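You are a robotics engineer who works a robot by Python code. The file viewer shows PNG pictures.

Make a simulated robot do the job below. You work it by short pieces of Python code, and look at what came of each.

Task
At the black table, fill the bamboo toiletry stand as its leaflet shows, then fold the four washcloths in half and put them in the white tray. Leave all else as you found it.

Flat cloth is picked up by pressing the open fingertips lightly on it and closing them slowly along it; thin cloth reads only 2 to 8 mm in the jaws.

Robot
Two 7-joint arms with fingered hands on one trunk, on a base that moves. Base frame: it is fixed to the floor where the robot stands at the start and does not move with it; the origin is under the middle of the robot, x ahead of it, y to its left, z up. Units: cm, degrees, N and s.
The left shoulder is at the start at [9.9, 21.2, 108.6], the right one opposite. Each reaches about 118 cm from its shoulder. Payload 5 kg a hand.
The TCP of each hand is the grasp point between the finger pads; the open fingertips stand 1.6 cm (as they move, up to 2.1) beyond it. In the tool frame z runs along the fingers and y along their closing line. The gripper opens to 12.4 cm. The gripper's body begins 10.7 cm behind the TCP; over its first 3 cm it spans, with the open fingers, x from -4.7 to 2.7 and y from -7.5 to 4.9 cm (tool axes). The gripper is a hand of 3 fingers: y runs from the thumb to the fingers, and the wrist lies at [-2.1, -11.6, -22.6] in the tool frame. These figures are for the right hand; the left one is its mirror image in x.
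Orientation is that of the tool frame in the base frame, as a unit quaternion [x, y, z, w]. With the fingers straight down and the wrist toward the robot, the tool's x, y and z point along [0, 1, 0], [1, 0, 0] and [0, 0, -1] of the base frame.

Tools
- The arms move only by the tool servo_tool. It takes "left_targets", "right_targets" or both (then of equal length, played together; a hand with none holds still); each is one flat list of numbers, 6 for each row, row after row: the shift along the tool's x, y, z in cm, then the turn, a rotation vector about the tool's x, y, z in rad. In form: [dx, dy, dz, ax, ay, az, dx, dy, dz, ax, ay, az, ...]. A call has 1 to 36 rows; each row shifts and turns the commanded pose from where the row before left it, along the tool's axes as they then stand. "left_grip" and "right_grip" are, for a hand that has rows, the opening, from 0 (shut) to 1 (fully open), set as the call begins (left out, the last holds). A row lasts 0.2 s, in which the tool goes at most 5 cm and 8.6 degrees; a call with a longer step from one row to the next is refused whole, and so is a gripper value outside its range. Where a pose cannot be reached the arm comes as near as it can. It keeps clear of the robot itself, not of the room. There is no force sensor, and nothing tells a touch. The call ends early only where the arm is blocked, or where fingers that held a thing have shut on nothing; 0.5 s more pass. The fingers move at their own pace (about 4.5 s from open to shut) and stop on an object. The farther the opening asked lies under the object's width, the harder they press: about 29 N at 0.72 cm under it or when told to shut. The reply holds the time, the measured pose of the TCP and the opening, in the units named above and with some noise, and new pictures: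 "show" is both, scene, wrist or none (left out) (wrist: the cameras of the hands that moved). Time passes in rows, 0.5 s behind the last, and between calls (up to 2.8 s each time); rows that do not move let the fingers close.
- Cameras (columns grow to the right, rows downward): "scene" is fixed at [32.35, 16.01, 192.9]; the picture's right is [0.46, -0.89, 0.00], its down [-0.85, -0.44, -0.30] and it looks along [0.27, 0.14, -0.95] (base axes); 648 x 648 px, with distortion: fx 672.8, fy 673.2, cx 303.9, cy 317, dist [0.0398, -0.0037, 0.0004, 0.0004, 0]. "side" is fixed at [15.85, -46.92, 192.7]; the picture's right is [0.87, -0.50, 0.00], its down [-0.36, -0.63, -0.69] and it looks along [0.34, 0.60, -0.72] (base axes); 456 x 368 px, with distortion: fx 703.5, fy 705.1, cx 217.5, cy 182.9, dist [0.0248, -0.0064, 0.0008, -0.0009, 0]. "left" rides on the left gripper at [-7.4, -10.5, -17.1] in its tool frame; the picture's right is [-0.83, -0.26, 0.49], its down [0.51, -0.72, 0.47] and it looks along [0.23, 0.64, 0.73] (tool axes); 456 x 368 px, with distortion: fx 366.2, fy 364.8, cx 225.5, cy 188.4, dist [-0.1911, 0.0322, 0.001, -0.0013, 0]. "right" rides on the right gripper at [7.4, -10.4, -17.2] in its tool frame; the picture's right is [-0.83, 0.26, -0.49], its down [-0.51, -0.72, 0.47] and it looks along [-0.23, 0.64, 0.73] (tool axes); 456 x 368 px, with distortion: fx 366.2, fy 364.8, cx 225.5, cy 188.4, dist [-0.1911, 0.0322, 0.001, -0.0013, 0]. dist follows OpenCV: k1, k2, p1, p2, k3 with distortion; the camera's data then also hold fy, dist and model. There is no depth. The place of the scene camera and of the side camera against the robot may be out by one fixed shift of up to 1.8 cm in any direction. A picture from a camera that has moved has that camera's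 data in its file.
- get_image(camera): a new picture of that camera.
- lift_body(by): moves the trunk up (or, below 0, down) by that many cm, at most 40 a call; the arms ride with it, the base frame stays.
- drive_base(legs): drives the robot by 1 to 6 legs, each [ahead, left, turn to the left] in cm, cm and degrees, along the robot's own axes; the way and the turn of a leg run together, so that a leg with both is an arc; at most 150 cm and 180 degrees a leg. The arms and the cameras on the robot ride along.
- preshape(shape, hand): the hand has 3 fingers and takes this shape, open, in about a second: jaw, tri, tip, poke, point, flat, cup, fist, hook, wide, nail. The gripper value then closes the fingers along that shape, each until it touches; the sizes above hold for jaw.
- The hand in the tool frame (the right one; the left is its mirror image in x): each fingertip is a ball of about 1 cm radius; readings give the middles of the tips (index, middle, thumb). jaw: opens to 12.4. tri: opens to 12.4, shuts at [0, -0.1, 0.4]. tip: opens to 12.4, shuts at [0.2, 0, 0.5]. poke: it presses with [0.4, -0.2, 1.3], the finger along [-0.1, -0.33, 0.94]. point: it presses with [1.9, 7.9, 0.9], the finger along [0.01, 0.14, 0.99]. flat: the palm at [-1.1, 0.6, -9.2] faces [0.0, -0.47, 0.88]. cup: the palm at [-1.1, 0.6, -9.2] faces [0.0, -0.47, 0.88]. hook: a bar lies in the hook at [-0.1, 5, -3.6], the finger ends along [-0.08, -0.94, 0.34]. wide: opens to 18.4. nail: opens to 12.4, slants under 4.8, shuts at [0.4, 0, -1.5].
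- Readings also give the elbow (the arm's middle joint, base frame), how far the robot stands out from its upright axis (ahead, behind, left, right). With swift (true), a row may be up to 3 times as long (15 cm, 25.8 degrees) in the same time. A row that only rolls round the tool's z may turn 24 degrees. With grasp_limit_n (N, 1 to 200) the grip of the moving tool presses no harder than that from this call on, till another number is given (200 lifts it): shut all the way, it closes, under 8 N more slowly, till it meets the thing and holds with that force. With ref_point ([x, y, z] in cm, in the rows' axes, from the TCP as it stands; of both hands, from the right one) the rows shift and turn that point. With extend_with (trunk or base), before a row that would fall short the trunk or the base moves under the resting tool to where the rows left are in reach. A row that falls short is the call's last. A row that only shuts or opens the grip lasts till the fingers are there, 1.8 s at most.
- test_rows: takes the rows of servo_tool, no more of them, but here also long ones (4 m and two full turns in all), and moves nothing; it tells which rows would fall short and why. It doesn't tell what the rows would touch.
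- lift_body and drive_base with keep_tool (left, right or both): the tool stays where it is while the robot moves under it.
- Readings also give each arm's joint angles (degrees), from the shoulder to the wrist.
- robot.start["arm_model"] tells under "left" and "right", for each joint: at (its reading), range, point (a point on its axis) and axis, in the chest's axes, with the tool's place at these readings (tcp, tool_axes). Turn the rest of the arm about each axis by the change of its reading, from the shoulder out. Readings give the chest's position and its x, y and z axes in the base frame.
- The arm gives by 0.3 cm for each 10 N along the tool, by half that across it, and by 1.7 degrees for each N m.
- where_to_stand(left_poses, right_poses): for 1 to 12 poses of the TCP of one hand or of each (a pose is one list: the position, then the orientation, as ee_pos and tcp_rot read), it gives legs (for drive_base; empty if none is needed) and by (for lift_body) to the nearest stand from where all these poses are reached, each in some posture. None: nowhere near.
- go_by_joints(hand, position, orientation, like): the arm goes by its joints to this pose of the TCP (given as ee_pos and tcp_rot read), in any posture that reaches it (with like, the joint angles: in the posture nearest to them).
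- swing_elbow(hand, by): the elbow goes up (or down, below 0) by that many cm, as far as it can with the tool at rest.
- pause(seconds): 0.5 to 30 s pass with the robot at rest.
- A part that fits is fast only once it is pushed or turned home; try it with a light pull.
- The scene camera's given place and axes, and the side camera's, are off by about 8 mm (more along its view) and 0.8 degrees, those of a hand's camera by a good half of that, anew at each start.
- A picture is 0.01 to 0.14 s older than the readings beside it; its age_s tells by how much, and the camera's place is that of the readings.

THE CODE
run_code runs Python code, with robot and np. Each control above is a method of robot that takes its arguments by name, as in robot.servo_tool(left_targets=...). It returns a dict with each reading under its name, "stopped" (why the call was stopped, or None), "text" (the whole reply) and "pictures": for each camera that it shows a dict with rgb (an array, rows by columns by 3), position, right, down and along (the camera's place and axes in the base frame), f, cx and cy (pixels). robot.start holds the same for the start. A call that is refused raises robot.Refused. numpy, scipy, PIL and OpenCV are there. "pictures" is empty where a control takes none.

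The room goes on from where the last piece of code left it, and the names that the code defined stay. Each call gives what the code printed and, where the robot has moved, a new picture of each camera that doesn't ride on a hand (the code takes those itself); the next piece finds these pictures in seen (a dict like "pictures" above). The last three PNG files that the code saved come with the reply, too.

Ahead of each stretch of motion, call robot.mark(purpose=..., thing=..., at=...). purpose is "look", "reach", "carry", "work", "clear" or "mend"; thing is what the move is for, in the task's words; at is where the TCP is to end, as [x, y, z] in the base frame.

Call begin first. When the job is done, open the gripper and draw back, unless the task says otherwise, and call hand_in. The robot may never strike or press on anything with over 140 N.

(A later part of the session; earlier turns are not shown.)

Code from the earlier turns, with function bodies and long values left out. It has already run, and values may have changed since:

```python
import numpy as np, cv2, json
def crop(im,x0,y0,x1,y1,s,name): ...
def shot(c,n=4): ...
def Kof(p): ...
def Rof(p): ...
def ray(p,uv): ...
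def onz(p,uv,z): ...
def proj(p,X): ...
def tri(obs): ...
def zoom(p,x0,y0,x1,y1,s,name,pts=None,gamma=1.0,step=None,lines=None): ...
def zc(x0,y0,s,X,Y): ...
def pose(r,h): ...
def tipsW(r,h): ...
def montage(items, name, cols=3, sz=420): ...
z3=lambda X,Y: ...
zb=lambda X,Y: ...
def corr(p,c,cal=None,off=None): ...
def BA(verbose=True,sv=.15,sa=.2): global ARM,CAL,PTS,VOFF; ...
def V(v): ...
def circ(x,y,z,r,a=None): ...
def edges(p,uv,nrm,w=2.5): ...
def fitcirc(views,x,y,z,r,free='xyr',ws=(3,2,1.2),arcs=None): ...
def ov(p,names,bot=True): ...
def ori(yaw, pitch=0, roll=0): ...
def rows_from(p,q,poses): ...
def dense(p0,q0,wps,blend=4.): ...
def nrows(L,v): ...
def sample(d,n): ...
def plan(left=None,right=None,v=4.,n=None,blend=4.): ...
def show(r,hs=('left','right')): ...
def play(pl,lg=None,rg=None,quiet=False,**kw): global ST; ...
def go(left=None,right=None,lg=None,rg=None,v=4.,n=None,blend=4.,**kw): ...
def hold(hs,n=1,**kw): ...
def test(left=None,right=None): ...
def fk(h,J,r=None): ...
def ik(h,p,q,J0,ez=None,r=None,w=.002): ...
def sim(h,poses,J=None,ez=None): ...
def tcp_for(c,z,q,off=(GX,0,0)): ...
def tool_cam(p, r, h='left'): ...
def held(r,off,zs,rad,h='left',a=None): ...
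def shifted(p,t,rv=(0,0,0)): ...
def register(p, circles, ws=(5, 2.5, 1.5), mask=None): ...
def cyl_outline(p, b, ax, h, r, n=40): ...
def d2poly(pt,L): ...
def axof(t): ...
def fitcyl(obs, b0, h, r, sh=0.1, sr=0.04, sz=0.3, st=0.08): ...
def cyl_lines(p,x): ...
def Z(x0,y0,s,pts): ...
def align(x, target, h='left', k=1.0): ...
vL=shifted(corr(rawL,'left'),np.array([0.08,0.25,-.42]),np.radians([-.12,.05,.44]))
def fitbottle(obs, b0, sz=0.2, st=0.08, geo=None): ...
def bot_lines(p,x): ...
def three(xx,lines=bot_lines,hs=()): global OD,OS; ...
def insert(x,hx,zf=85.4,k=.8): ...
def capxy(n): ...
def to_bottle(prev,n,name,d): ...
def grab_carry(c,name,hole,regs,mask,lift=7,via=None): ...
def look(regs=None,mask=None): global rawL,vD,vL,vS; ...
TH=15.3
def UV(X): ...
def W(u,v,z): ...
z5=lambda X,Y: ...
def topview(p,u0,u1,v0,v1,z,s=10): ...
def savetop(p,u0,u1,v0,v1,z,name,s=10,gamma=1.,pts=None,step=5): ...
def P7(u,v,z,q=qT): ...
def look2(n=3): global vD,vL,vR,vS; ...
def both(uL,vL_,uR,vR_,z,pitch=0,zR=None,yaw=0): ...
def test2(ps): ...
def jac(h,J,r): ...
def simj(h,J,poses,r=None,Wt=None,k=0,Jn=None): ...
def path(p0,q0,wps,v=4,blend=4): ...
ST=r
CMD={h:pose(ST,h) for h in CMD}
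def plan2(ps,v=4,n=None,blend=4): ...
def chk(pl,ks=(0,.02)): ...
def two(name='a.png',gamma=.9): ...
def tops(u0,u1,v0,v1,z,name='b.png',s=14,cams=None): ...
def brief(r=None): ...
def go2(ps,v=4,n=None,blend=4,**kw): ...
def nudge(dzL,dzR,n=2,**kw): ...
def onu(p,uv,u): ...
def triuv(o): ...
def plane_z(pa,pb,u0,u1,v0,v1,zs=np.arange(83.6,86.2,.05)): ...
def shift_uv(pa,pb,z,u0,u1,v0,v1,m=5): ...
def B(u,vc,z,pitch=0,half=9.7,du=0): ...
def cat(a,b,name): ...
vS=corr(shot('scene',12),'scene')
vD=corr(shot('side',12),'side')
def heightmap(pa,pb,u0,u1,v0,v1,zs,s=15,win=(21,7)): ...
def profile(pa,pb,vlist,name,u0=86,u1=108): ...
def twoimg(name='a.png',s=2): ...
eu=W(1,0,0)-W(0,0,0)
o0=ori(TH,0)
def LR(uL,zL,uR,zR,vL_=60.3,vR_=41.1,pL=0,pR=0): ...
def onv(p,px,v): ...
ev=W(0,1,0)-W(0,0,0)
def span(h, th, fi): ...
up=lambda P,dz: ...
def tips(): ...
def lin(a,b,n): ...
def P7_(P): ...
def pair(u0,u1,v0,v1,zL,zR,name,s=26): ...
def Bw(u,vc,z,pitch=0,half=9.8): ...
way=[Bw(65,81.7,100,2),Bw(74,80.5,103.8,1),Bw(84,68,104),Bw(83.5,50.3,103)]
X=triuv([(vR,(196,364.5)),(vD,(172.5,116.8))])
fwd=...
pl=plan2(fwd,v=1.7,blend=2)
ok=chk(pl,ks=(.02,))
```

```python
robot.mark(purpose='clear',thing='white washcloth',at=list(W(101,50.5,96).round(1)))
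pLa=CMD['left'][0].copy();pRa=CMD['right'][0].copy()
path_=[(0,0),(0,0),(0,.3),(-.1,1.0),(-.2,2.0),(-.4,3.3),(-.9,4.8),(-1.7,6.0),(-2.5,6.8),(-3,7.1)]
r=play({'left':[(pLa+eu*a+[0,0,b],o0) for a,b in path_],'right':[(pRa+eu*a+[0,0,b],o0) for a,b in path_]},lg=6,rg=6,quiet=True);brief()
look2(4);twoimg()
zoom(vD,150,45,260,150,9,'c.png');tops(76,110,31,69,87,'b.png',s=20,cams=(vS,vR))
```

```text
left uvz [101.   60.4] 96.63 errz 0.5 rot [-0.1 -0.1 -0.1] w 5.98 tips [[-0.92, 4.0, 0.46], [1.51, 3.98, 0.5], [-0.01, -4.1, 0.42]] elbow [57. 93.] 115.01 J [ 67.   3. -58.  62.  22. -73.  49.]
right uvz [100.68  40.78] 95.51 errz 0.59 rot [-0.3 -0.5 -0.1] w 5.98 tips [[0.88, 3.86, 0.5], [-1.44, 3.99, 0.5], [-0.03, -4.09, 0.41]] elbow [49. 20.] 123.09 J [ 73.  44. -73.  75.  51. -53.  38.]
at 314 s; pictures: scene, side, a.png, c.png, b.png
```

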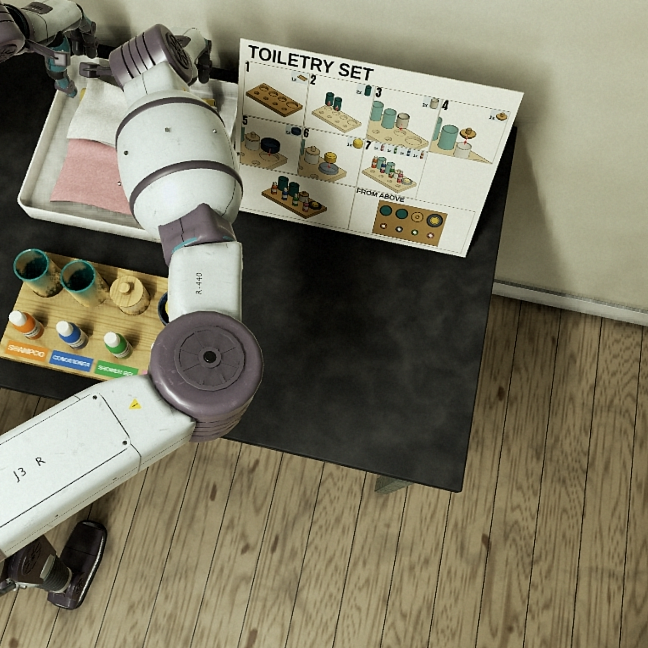

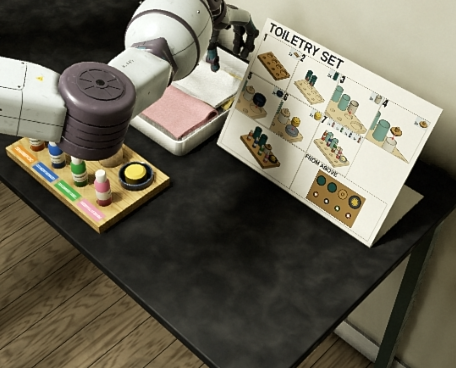

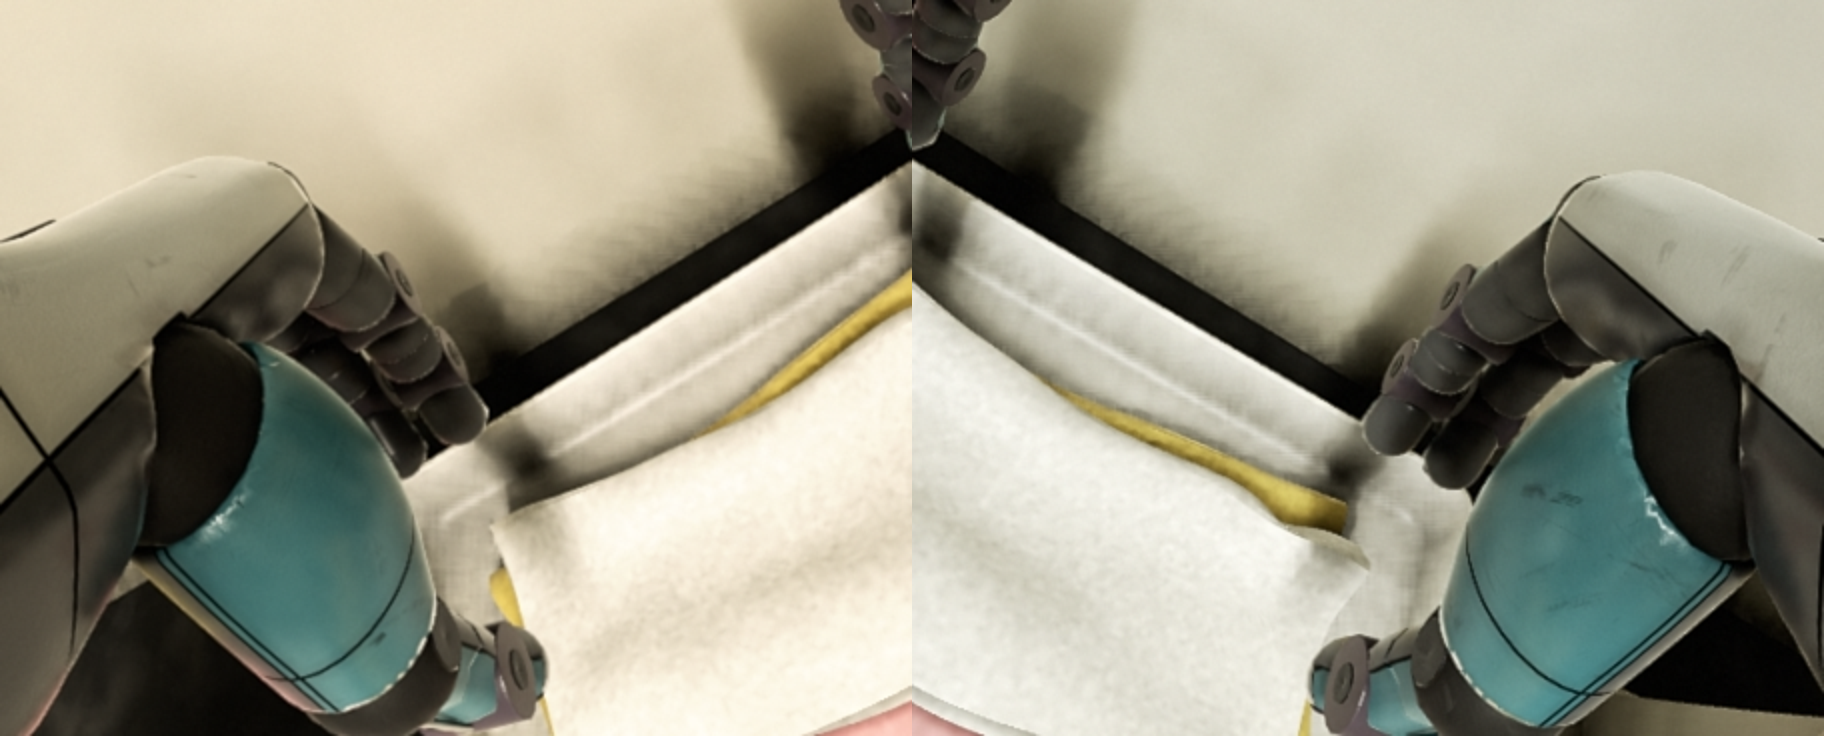

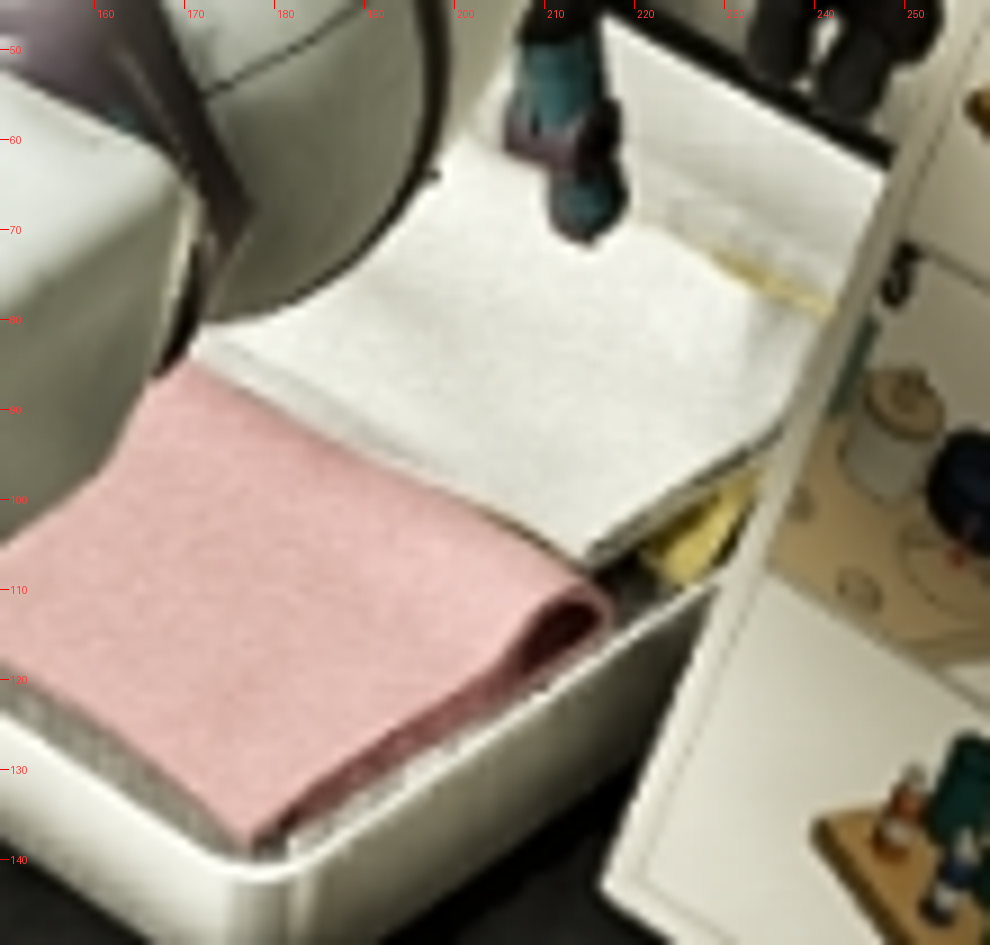

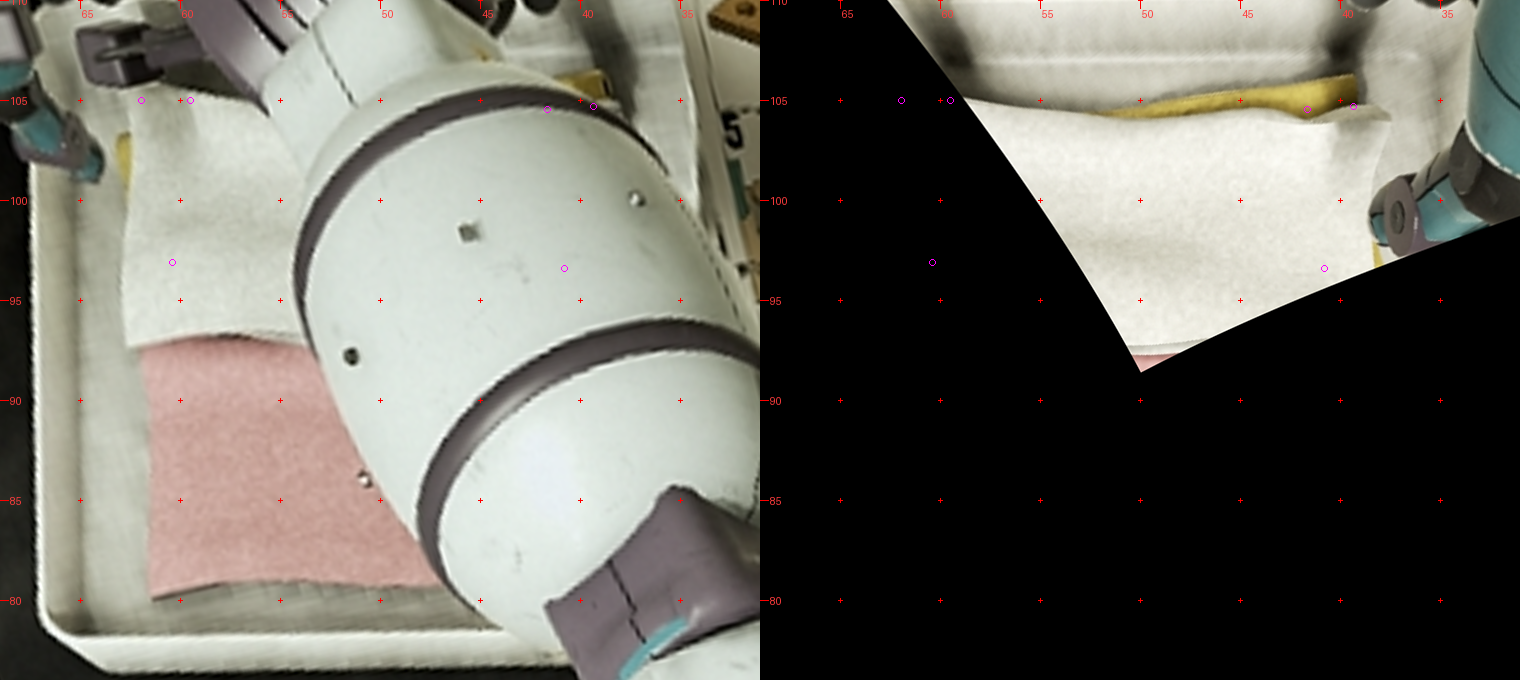

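```python
def trial(du,dv):
    S=lambda P:tuple((p-eu*du-ev*dv,q) for p,q in P)
    way=[S(B(82,95,99,2)),S(both(68,121,66.5,101.5,94,2.5,zR=93)),S(both(64.8,122,63.3,102.5,85.8,2.5,zR=85))]
    way2=[S(both(65,122,64,102.5,101,2)),S(B(82,95,104)),S(B(86,62,104)),S(B(77,50,103)),S(B(77,50,98.7)),S(B(91,50,89.5))]
    p1=plan2(way,v=4.5);sv=dict(CMD)
    t1=robot.test_rows(**{h+'_targets':rows_from(*CMD[h],p1[h]) for h in p1})['text'].split('\n')[0][:150]
    print('== shift',du,dv,t1)
    J={}
    for h in p1:
        o=simj(h,ST[h+'_joint angles'],p1[h],k=0);J[h]=o[-1][0]
        print(h,'pinch J',o[-1][0].round(0),'err',round(max(x[1] for x in o),1),'elbow',(UV(o[-1][2][3])+[du,dv]).round(0),o[-1][2][3][2].round(0))
    for h in p1: CMD[h]=p1[h][-1]
    p2=plan2(way2,v=4.5);CMD.update(sv)
    for h in p2:
        o=simj(h,J[h],p2[h],k=0);i=np.argmin([x[2][3][2] for x in o])
        print(h,'lay J',o[-1][0].round(0),'err',round(max(x[1] for x in o),1),'elbow',(UV(o[-1][2][3])+[du,dv]).round(0),o[-1][2][3][2].round(0),'lowest',(UV(o[i][2][3])+[du,dv]).round(0),o[i][2][3][2].round(0))
    allp={h:(p1[h]+p2[h])[::2][:36] for h in p1}
    print(robot.test_rows(**{h+'_targets':rows_from(*CMD[h],allp[h]) for h in allp})['text'].split('\n')[0][:200])
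for d in((0,0),(0,10),(0,18),(4,14)): trial(*d)
```

```text
== shift 0 0 every row is in reach
left pinch J [ 16.  85. -45. 113.  28. -31.  62.] err 0.0 elbow [ 19. 141.] 131.0
right pinch J [ 60.  -2. -93.  94.  13. -95.  94.] err 0.0 elbow [53. 56.] 108.0
left lay J [ 57.   8. -61.  78.  15. -78.  57.] err 0.0 elbow [53. 97.] 108.0 lowest [ 51. 101.] 106.0
right lay J [ 61.  51. -69.  89.  42. -52.  46.] err 0.0 elbow [42. 16.] 119.0 lowest [53. 56.] 108.0
every row is in reach
== shift 0 10 every row is in reach
left pinch J [ 18.  77. -44. 121.  22. -45.  64.] err 0.0 elbow [ 20. 149.] 125.0
right pinch J [ 58.  10. -91. 106.  11. -95.  93.] err 0.0 elbow [52. 56.] 107.0
left lay J [ 61.  -2. -65.  67.  14. -76.  61.] err 0.0 elbow [54. 98.] 110.0 lowest [ 53. 102.] 108.0
right lay J [ 61.  57. -69.  84.  51. -46.  36.] err 0.0 elbow [39. 23.] 121.0 lowest [52. 56.] 108.0
every row is in reach
== shift 0 18 every row is in reach
left pinch J [ 22.  68. -47. 125.  18. -56.  65.] err 0.0 elbow [ 22. 155.] 119.0
right pinch J [ 57.  20. -90. 114.  10. -94.  91.] err 0.0 elbow [50. 56.] 108.0
left lay J [ 64. -12. -68.  54.  14. -73.  63.] err 0.0 elbow [54. 98.] 113.0 lowest [ 54. 103.] 110.0
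right lay J [ 61.  60. -69.  78.  60. -41.  25.] err 0.0 elbow [38. 29.] 123.0 lowest [50. 56.] 108.0
every row is in reach
== shift 4 14 every row is in reach
left pinch J [ 16.  77. -46. 127.  16. -50.  70.] err 0.0 elbow [ 24. 153.] 125.0
right pinch J [ 56.  15. -93. 114.   9. -98.  94.] err 0.0 elbow [54. 56.] 106.0
left lay J [ 60.  -5. -67.  69.  12. -80.  65.] err 0.0 elbow [ 57. 100.] 110.0 lowest [ 56. 103.] 108.0
right lay J [ 59.  63. -69.  88.  52. -43.  35.] err 0.0 elbow [39. 24.] 123.0 lowest [55. 56.] 107.0
every row is in reach
at 314 s; pictures: scene, side
```

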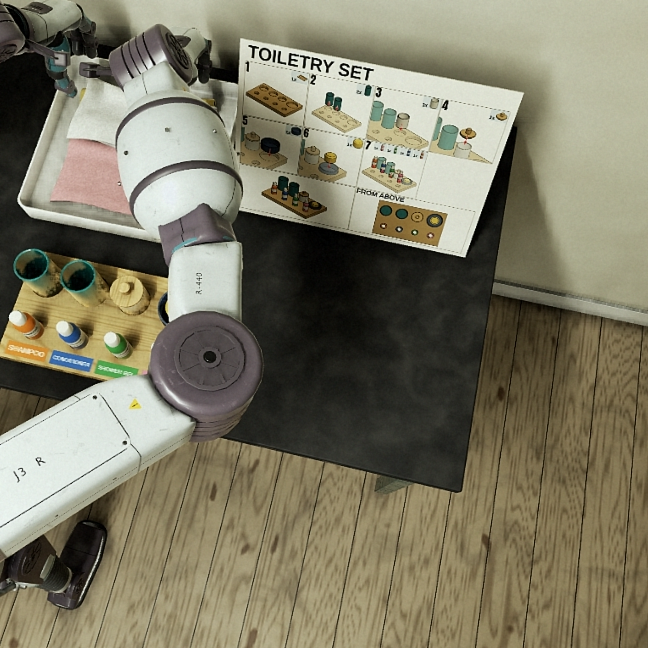

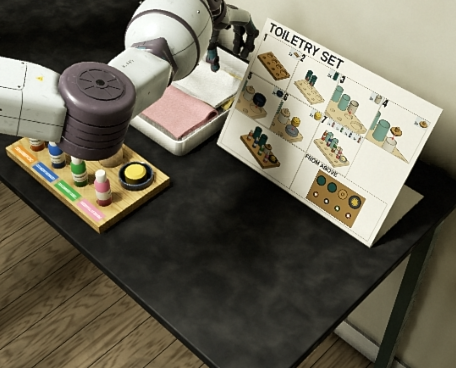

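```python
for h in('left','right'): print(h,[j['range'] for j in robot.start['arm_model'][h]['joints']] if 'joints' in robot.start['arm_model'][h] else robot.start['arm_model'][h].keys())
way=[B(94,62,99,1),B(82,95,99,2),both(68,121,66.5,101.5,94.5,2.5,zR=93.5),both(64.6,122,63.0,102.6,90.5,2.5,zR=89.6)]
pl=plan2(way,v=4.5,blend=6);print(chk(pl,ks=(0,.02)))
o=simj('right',ST['right_joint angles'],pl['right'],k=0)
for x in o[::2]: print(x[0].round(0),UV(x[2][3]).round(0),x[2][3][2].round(0))
```

```text
left dict_keys(['at', 'range', 'point', 'axis', 'slides', 'tcp', 'tool_axes'])
right dict_keys(['at', 'range', 'point', 'axis', 'slides', 'tcp', 'tool_axes'])
20 every row is in reach
left 
left 0 end J [ 18.  90. -44. 117.  33. -32.  61.] err 0.0 end elbow [ 18. 141.] 135.0 lowest [ 50. 112.] 111.0
left 0.02 end J [  1.  89. -28. 117.  33. -32.  61.] err 0.0 end elbow [ 18. 141.] 135.0 lowest [ 48. 115.] 109.0
right 0 end J [ 62.  -2. -91.  98.  15. -99.  93.] err 0.0 end elbow [54. 56.] 110.0 lowest [54. 56.] 110.0
right 0.02 end J [  50.   -3.  -80.   98.    2. -101.   80.] err 0.0 end elbow [48. 57.] 103.0 lowest [48. 57.] 103.0
True
[ 72.  44. -73.  76.  51. -54.  38.] [49. 21.] 123.0
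[ 72.  44. -74.  85.  45. -59.  47.] [49. 20.] 123.0
[ 72.  42. -74.  94.  40. -66.  56.] [50. 22.] 122.0
[ 72.  37. -75.  98.  36. -72.  64.] [52. 25.] 121.0
[ 71.  30. -77. 100.  32. -78.  69.] [54. 30.] 119.0
[ 71.  22. -78. 100.  29. -84.  74.] [56. 36.] 118.0
[ 70.  15. -80.  99.  26. -89.  79.] [57. 42.] 117.0
[ 68.   9. -83. 100.  22. -94.  84.] [57. 47.] 115.0
[ 66.   2. -86.  99.  19. -98.  89.] [56. 53.] 113.0
[ 62.  -2. -90.  98.  16. -99.  93.] [54. 56.] 110.0
at 314 s; pictures: scene, side
```

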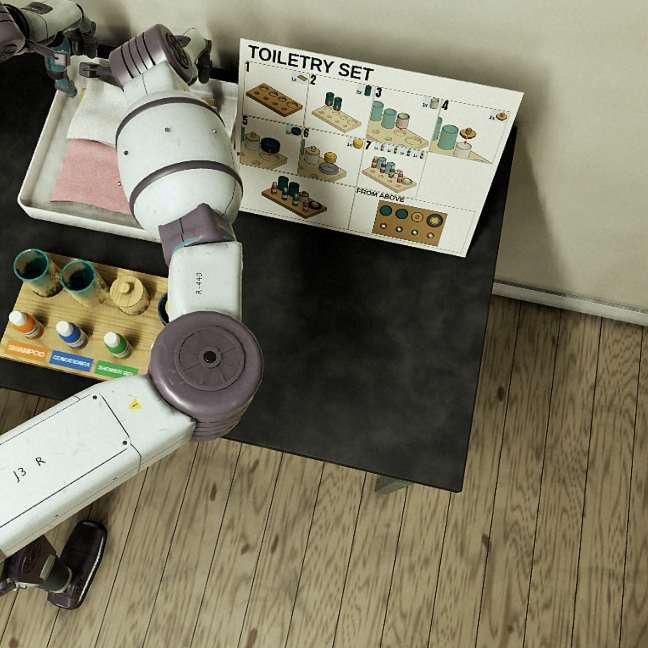

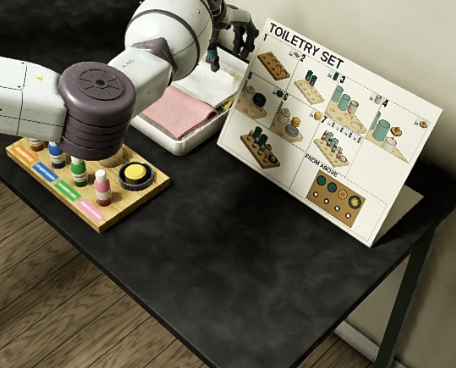

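```python
robot.mark(purpose='reach',thing='green washcloth',at=list(W(64,112.3,86).round(1)))
r=play(pl,lg=6.6,rg=6.6,quiet=True);brief();tips()
look2(5);twoimg();hovA=(vL,vR)
pair(54,82,96,128,85.1,84.2,'b.png')
tops(74,112,31,69,87,'c.png',s=18,cams=(vS,vD))
```

```text
left uvz [ 64.53 122.06] 90.89 errz 0.39 rot [-0.   0.  -0.2] w 6.44 tips [[-0.97, 4.21, 0.47], [1.51, 4.29, 0.45], [-0.04, -4.32, 0.34]] elbow [ 18. 141.] 135.7 J [ 21.  90. -47. 117.  33. -32.  61.]
right uvz [ 63.21 102.54] 89.78 errz 0.18 rot [-0.3 -0.5 -0.2] w 6.51 tips [[0.92, 4.23, 0.47], [-1.51, 4.36, 0.47], [0.02, -4.34, 0.39]] elbow [54. 56.] 109.89 J [  62.   -2.  -91.   98.   15. -100.   93.]
left [[68.76, 121.07, 90.6], [68.85, 123.55, 90.62], [60.23, 122.03, 90.37]]
right [[67.46, 103.44, 89.52], [67.58, 101.01, 89.54], [58.89, 102.57, 89.17]]
at 319 s; pictures: scene, side, a.png, b.png, c.png
```

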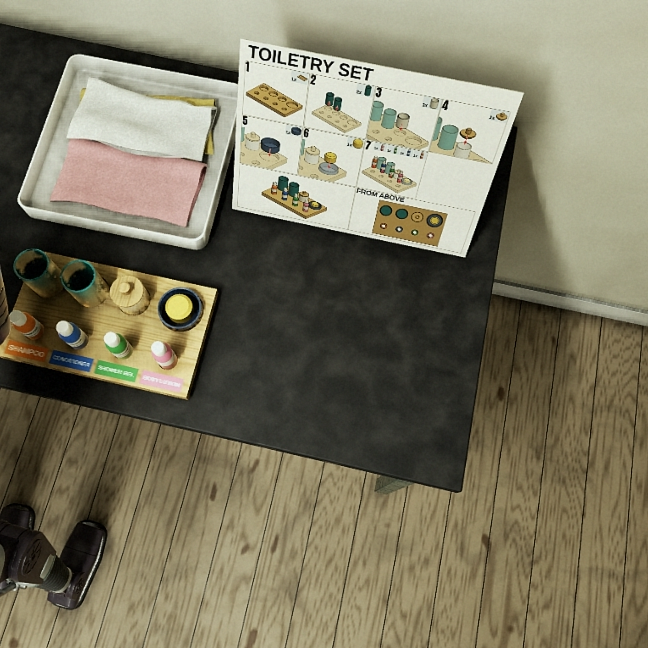

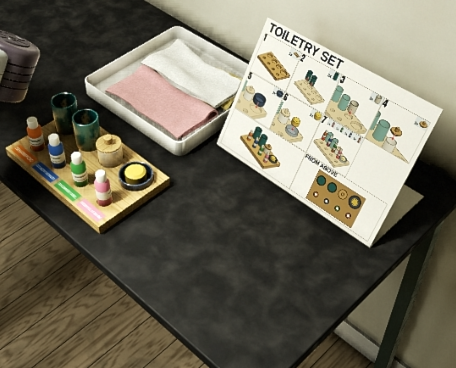

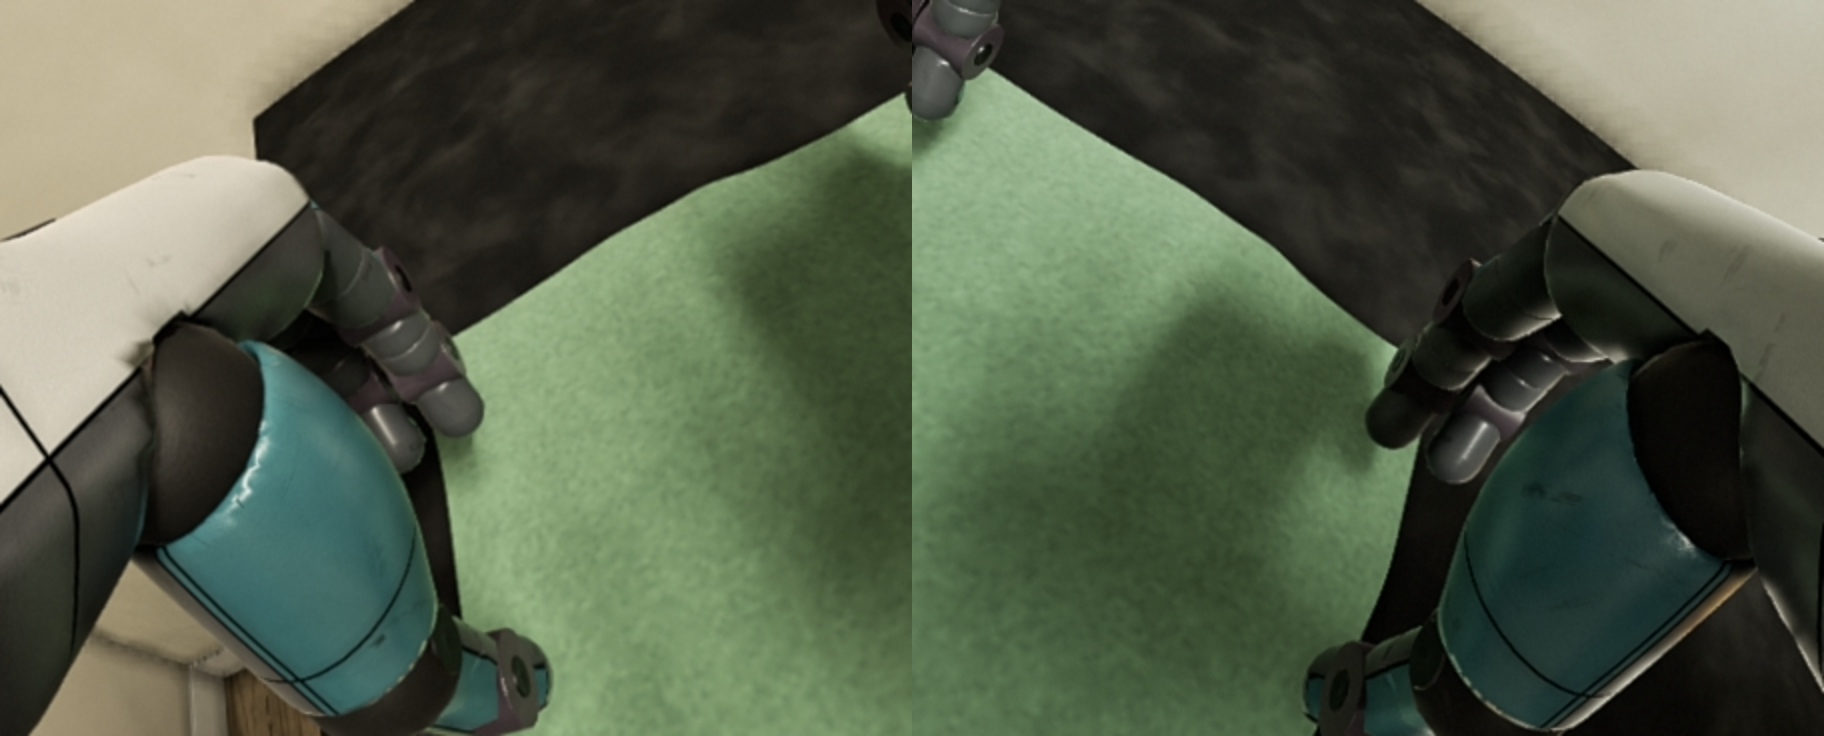

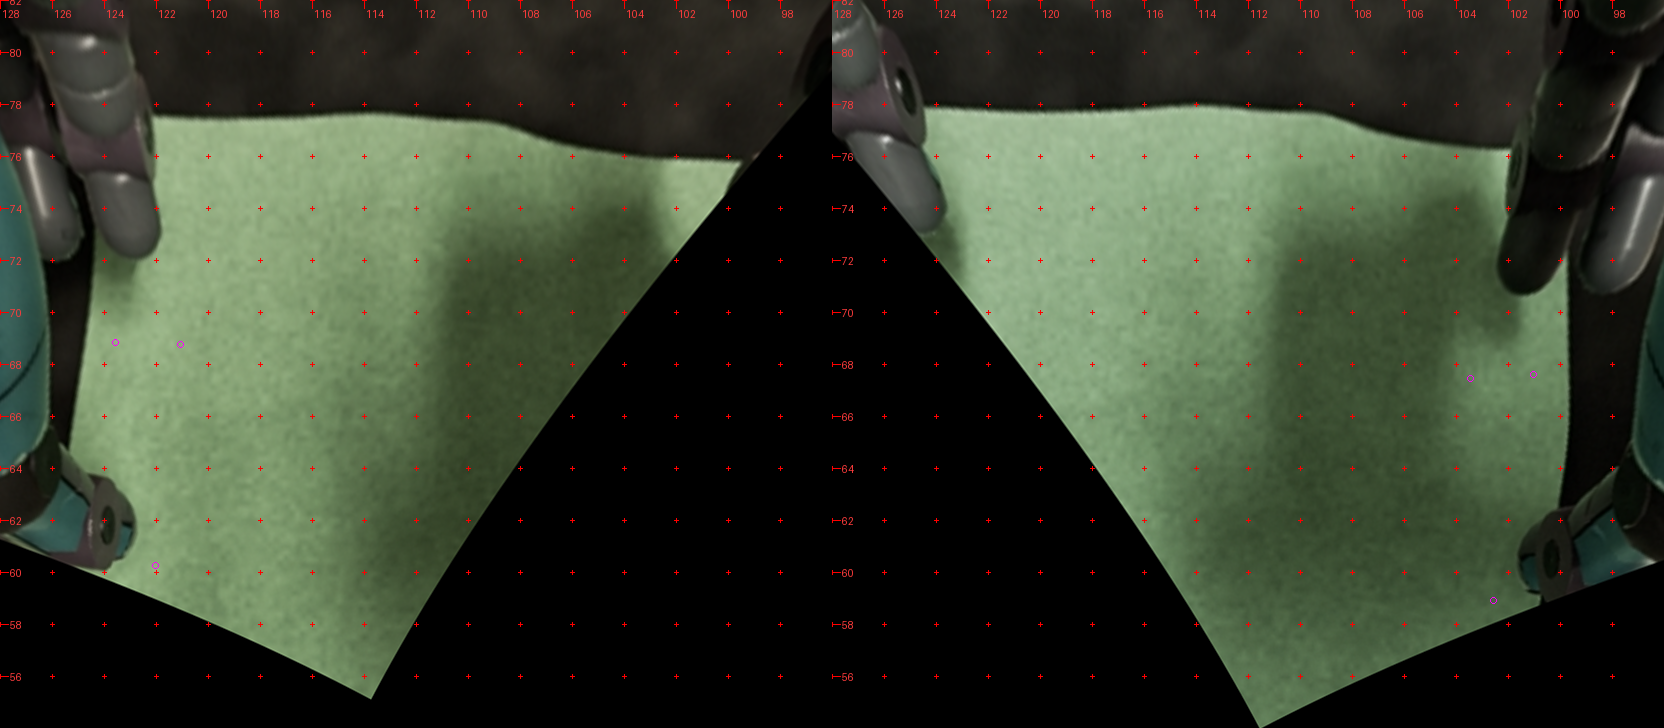

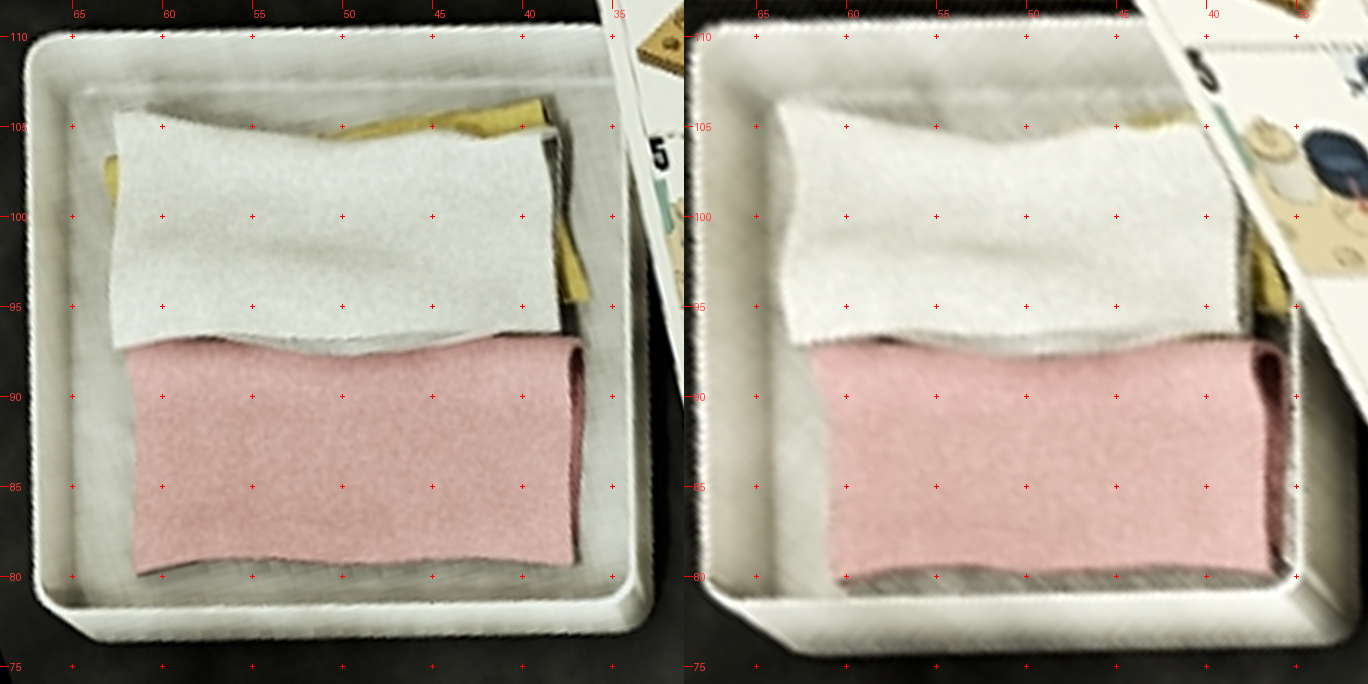

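```python
og=ori(TH-4,2.5)
pl=plan(left=[(W(64.6,122.1,86.35),og)],right=[(W(63.1,103.0,85.75),og)],n=6)
r=play(pl,lg=7.4,rg=6.4,quiet=True);brief();tips()
look2(5);twoimg()
print(plane_z(hovA[0],vL,61,68,115,119),plane_z(hovA[1],vR,61,68,106,110))
print(plane_z(hovA[0],vL,68,75,115,119),plane_z(hovA[1],vR,68,75,106,110))
```

```text
left uvz [ 64.5  122.12] 86.7 errz 0.35 rot [ 0.1  0.2 -0.2] w 7.35 tips [[-0.89, 4.64, 0.44], [1.57, 4.57, 0.49], [0.08, -4.76, 0.42]] elbow [ 19. 141.] 132.8 J [ 20.  87. -48. 113.  33. -28.  55.]
right uvz [ 63.38 102.9 ] 85.95 errz 0.2 rot [-0.4 -0.3  0.1] w 6.44 tips [[0.92, 4.23, 0.47], [-1.53, 4.23, 0.45], [-0.12, -4.27, 0.38]] elbow [53. 57.] 108.3 J [ 60.  -3. -92.  93.  13. -98.  96.]
left [[69.08, 120.89, 86.44], [69.19, 123.35, 86.4], [59.78, 122.54, 86.09]]
right [[67.68, 103.53, 85.67], [67.51, 101.09, 85.71], [59.13, 103.07, 85.37]]
(np.float64(85.05), np.float32(0.93)) (np.float64(84.05), np.float32(0.93))
(np.float64(85.15), np.float32(0.95)) (np.float64(84.05), np.float32(0.73))
at 320 s; pictures: scene, side, a.png
```

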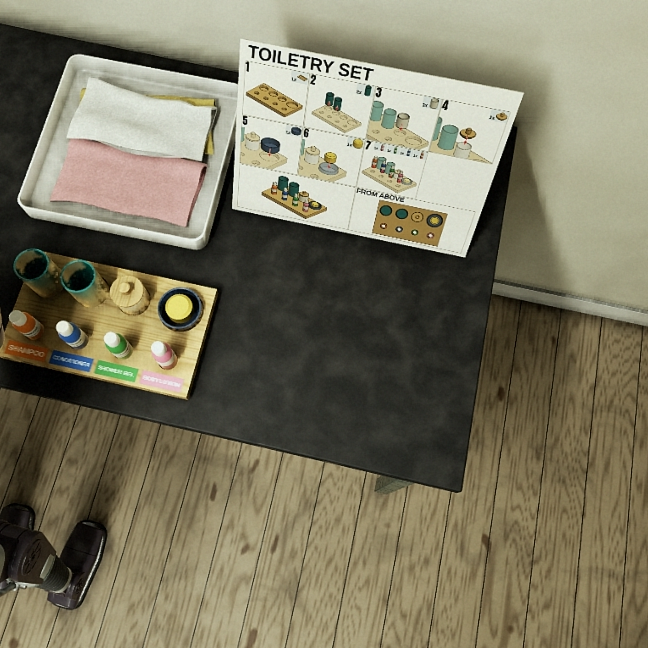

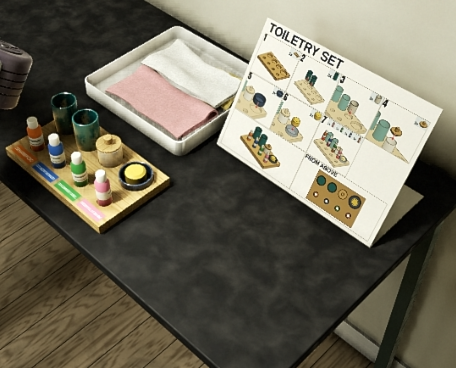

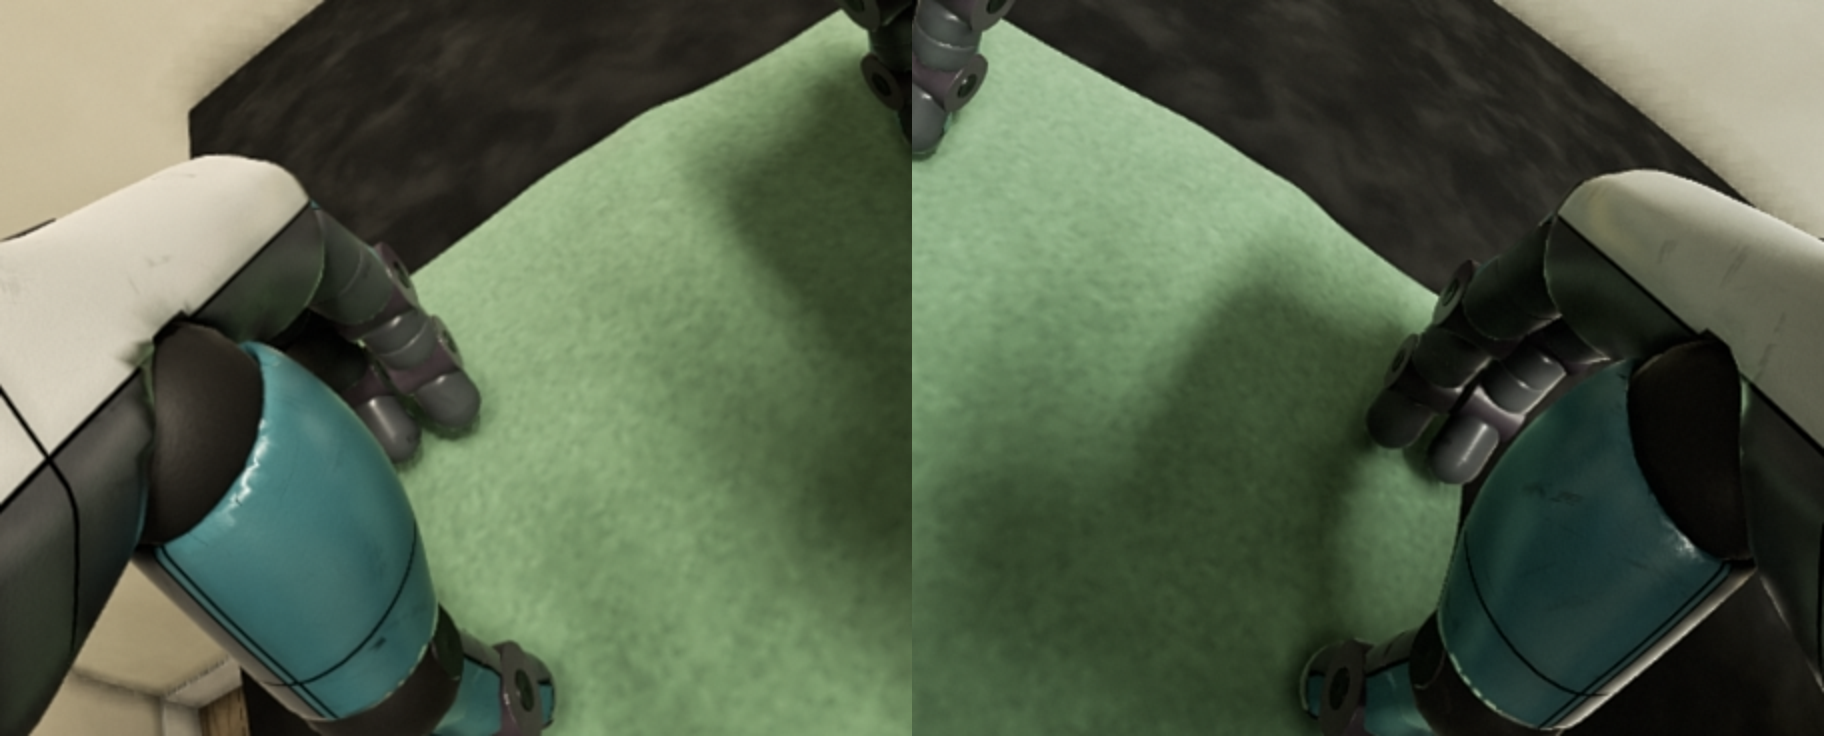

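```python
og=ori(TH-4,1.7)
r=play(plan(left=[(CMD['left'][0]+[0,0,-.68],og)],right=[(CMD['right'][0]+[0,0,-.5],og)],n=3),quiet=True);brief();tips()
look2(5);pre=(vL,vR)
```

```text
left uvz [ 64.52 122.11] 86.31 errz 0.64 rot [ 0.1 -0.  -0.2] w 7.38 tips [[-0.89, 4.64, 0.44], [1.57, 4.57, 0.49], [0.08, -4.76, 0.42]] elbow [ 19. 141.] 132.3 J [ 20.  86. -48. 113.  34. -28.  54.]
right uvz [ 63.3  102.94] 85.67 errz 0.42 rot [ 0.  -0.1  0.1] w 6.4 tips [[0.92, 4.23, 0.47], [-1.53, 4.23, 0.45], [-0.04, -4.16, 0.37]] elbow [52. 57.] 108.22 J [ 59.  -3. -92.  93.  13. -98.  96.]
left [[69.09, 120.89, 86.01], [69.2, 123.35, 85.96], [59.79, 122.54, 85.75]]
right [[67.59, 103.57, 85.33], [67.43, 101.12, 85.35], [59.16, 103.18, 85.17]]
at 321 s; pictures: scene, side
```

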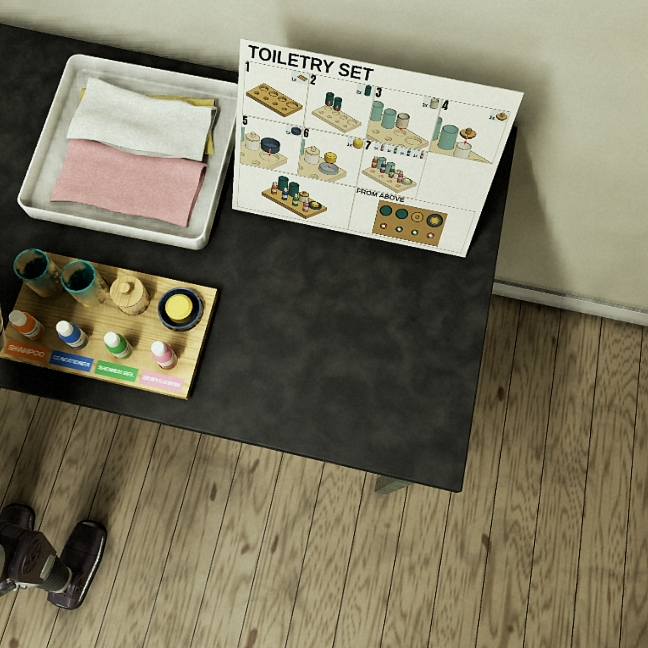

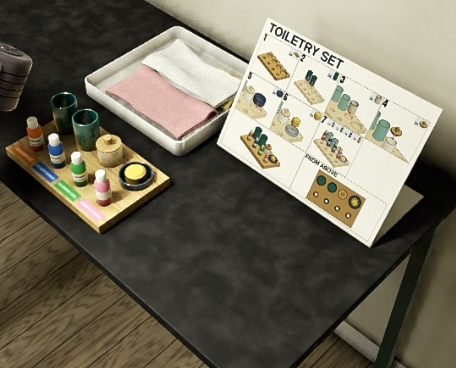

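```python
robot.mark(purpose='work',thing='green washcloth',at=list(W(64.8,112.4,86).round(1)))
n=16;pLa=CMD['left'][0].copy();pRa=CMD['right'][0].copy();eh=eu*np.cos(np.radians(4))-ev*np.sin(np.radians(4))
ss=[(k+1)/n for k in range(n)]
pl={'left':[(pLa+eh*0.9*s,og) for s in ss],'right':[(pRa+eh*0.8*s+np.array([0,0,-.04]),og) for s in ss]}
r=play(pl,lg=0,rg=0,quiet=True,grasp_limit_n=7);brief();tips()
look2(5);twoimg();pair(54,82,96,128,85.1,84.1,'b.png')
print('far L',shift_uv(pre[0],vL,85.1,71,76,117.5,120.5,m=6),'near L',shift_uv(pre[0],vL,85.1,56.5,58.5,116,119),shift_uv(pre[0],vL,85.1,57.5,59.3,118,120.5))
print('far R',shift_uv(pre[1],vR,84.1,70.5,75,105,108,m=6),'near R',shift_uv(pre[1],vR,84.1,55.5,58,106,109),shift_uv(pre[1],vR,84.1,56.5,58.5,105,107.5))
```

```text
left uvz [ 65.32 122.04] 86.27 errz 0.6 rot [ 0.1 -0.  -0.1] w 0.49 tips [[-0.82, -0.17, 0.26], [1.62, -0.12, 0.38], [0.05, -2.65, 0.32]] elbow [ 19. 141.] 131.41 J [ 21.  85. -48. 112.  36. -29.  51.]
right uvz [ 63.76 102.92] 85.66 errz 0.45 rot [-0.   0.1  0.1] w 0.32 tips [[0.77, -0.3, 0.28], [-1.58, -0.07, 0.32], [0.03, -2.76, 0.39]] elbow [52. 57.] 108.2 J [ 60.  -3. -91.  92.  14. -97.  95.]
left [[65.1, 121.23, 86.0], [65.33, 123.66, 85.89], [62.69, 122.28, 85.87]]
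right [[63.52, 103.71, 85.37], [63.59, 101.35, 85.34], [61.02, 103.14, 85.19]]
far L (-5.13, 0.37, 0.79) near L (3.2, -0.77, 0.37) (1.8, -0.1, 0.5)
far R (-3.67, 0.3, 0.51) near R (0.73, -0.77, 0.97) (-5.0, 0.43, 0.92)
at 328 s; pictures: scene, side, a.png, b.png
```

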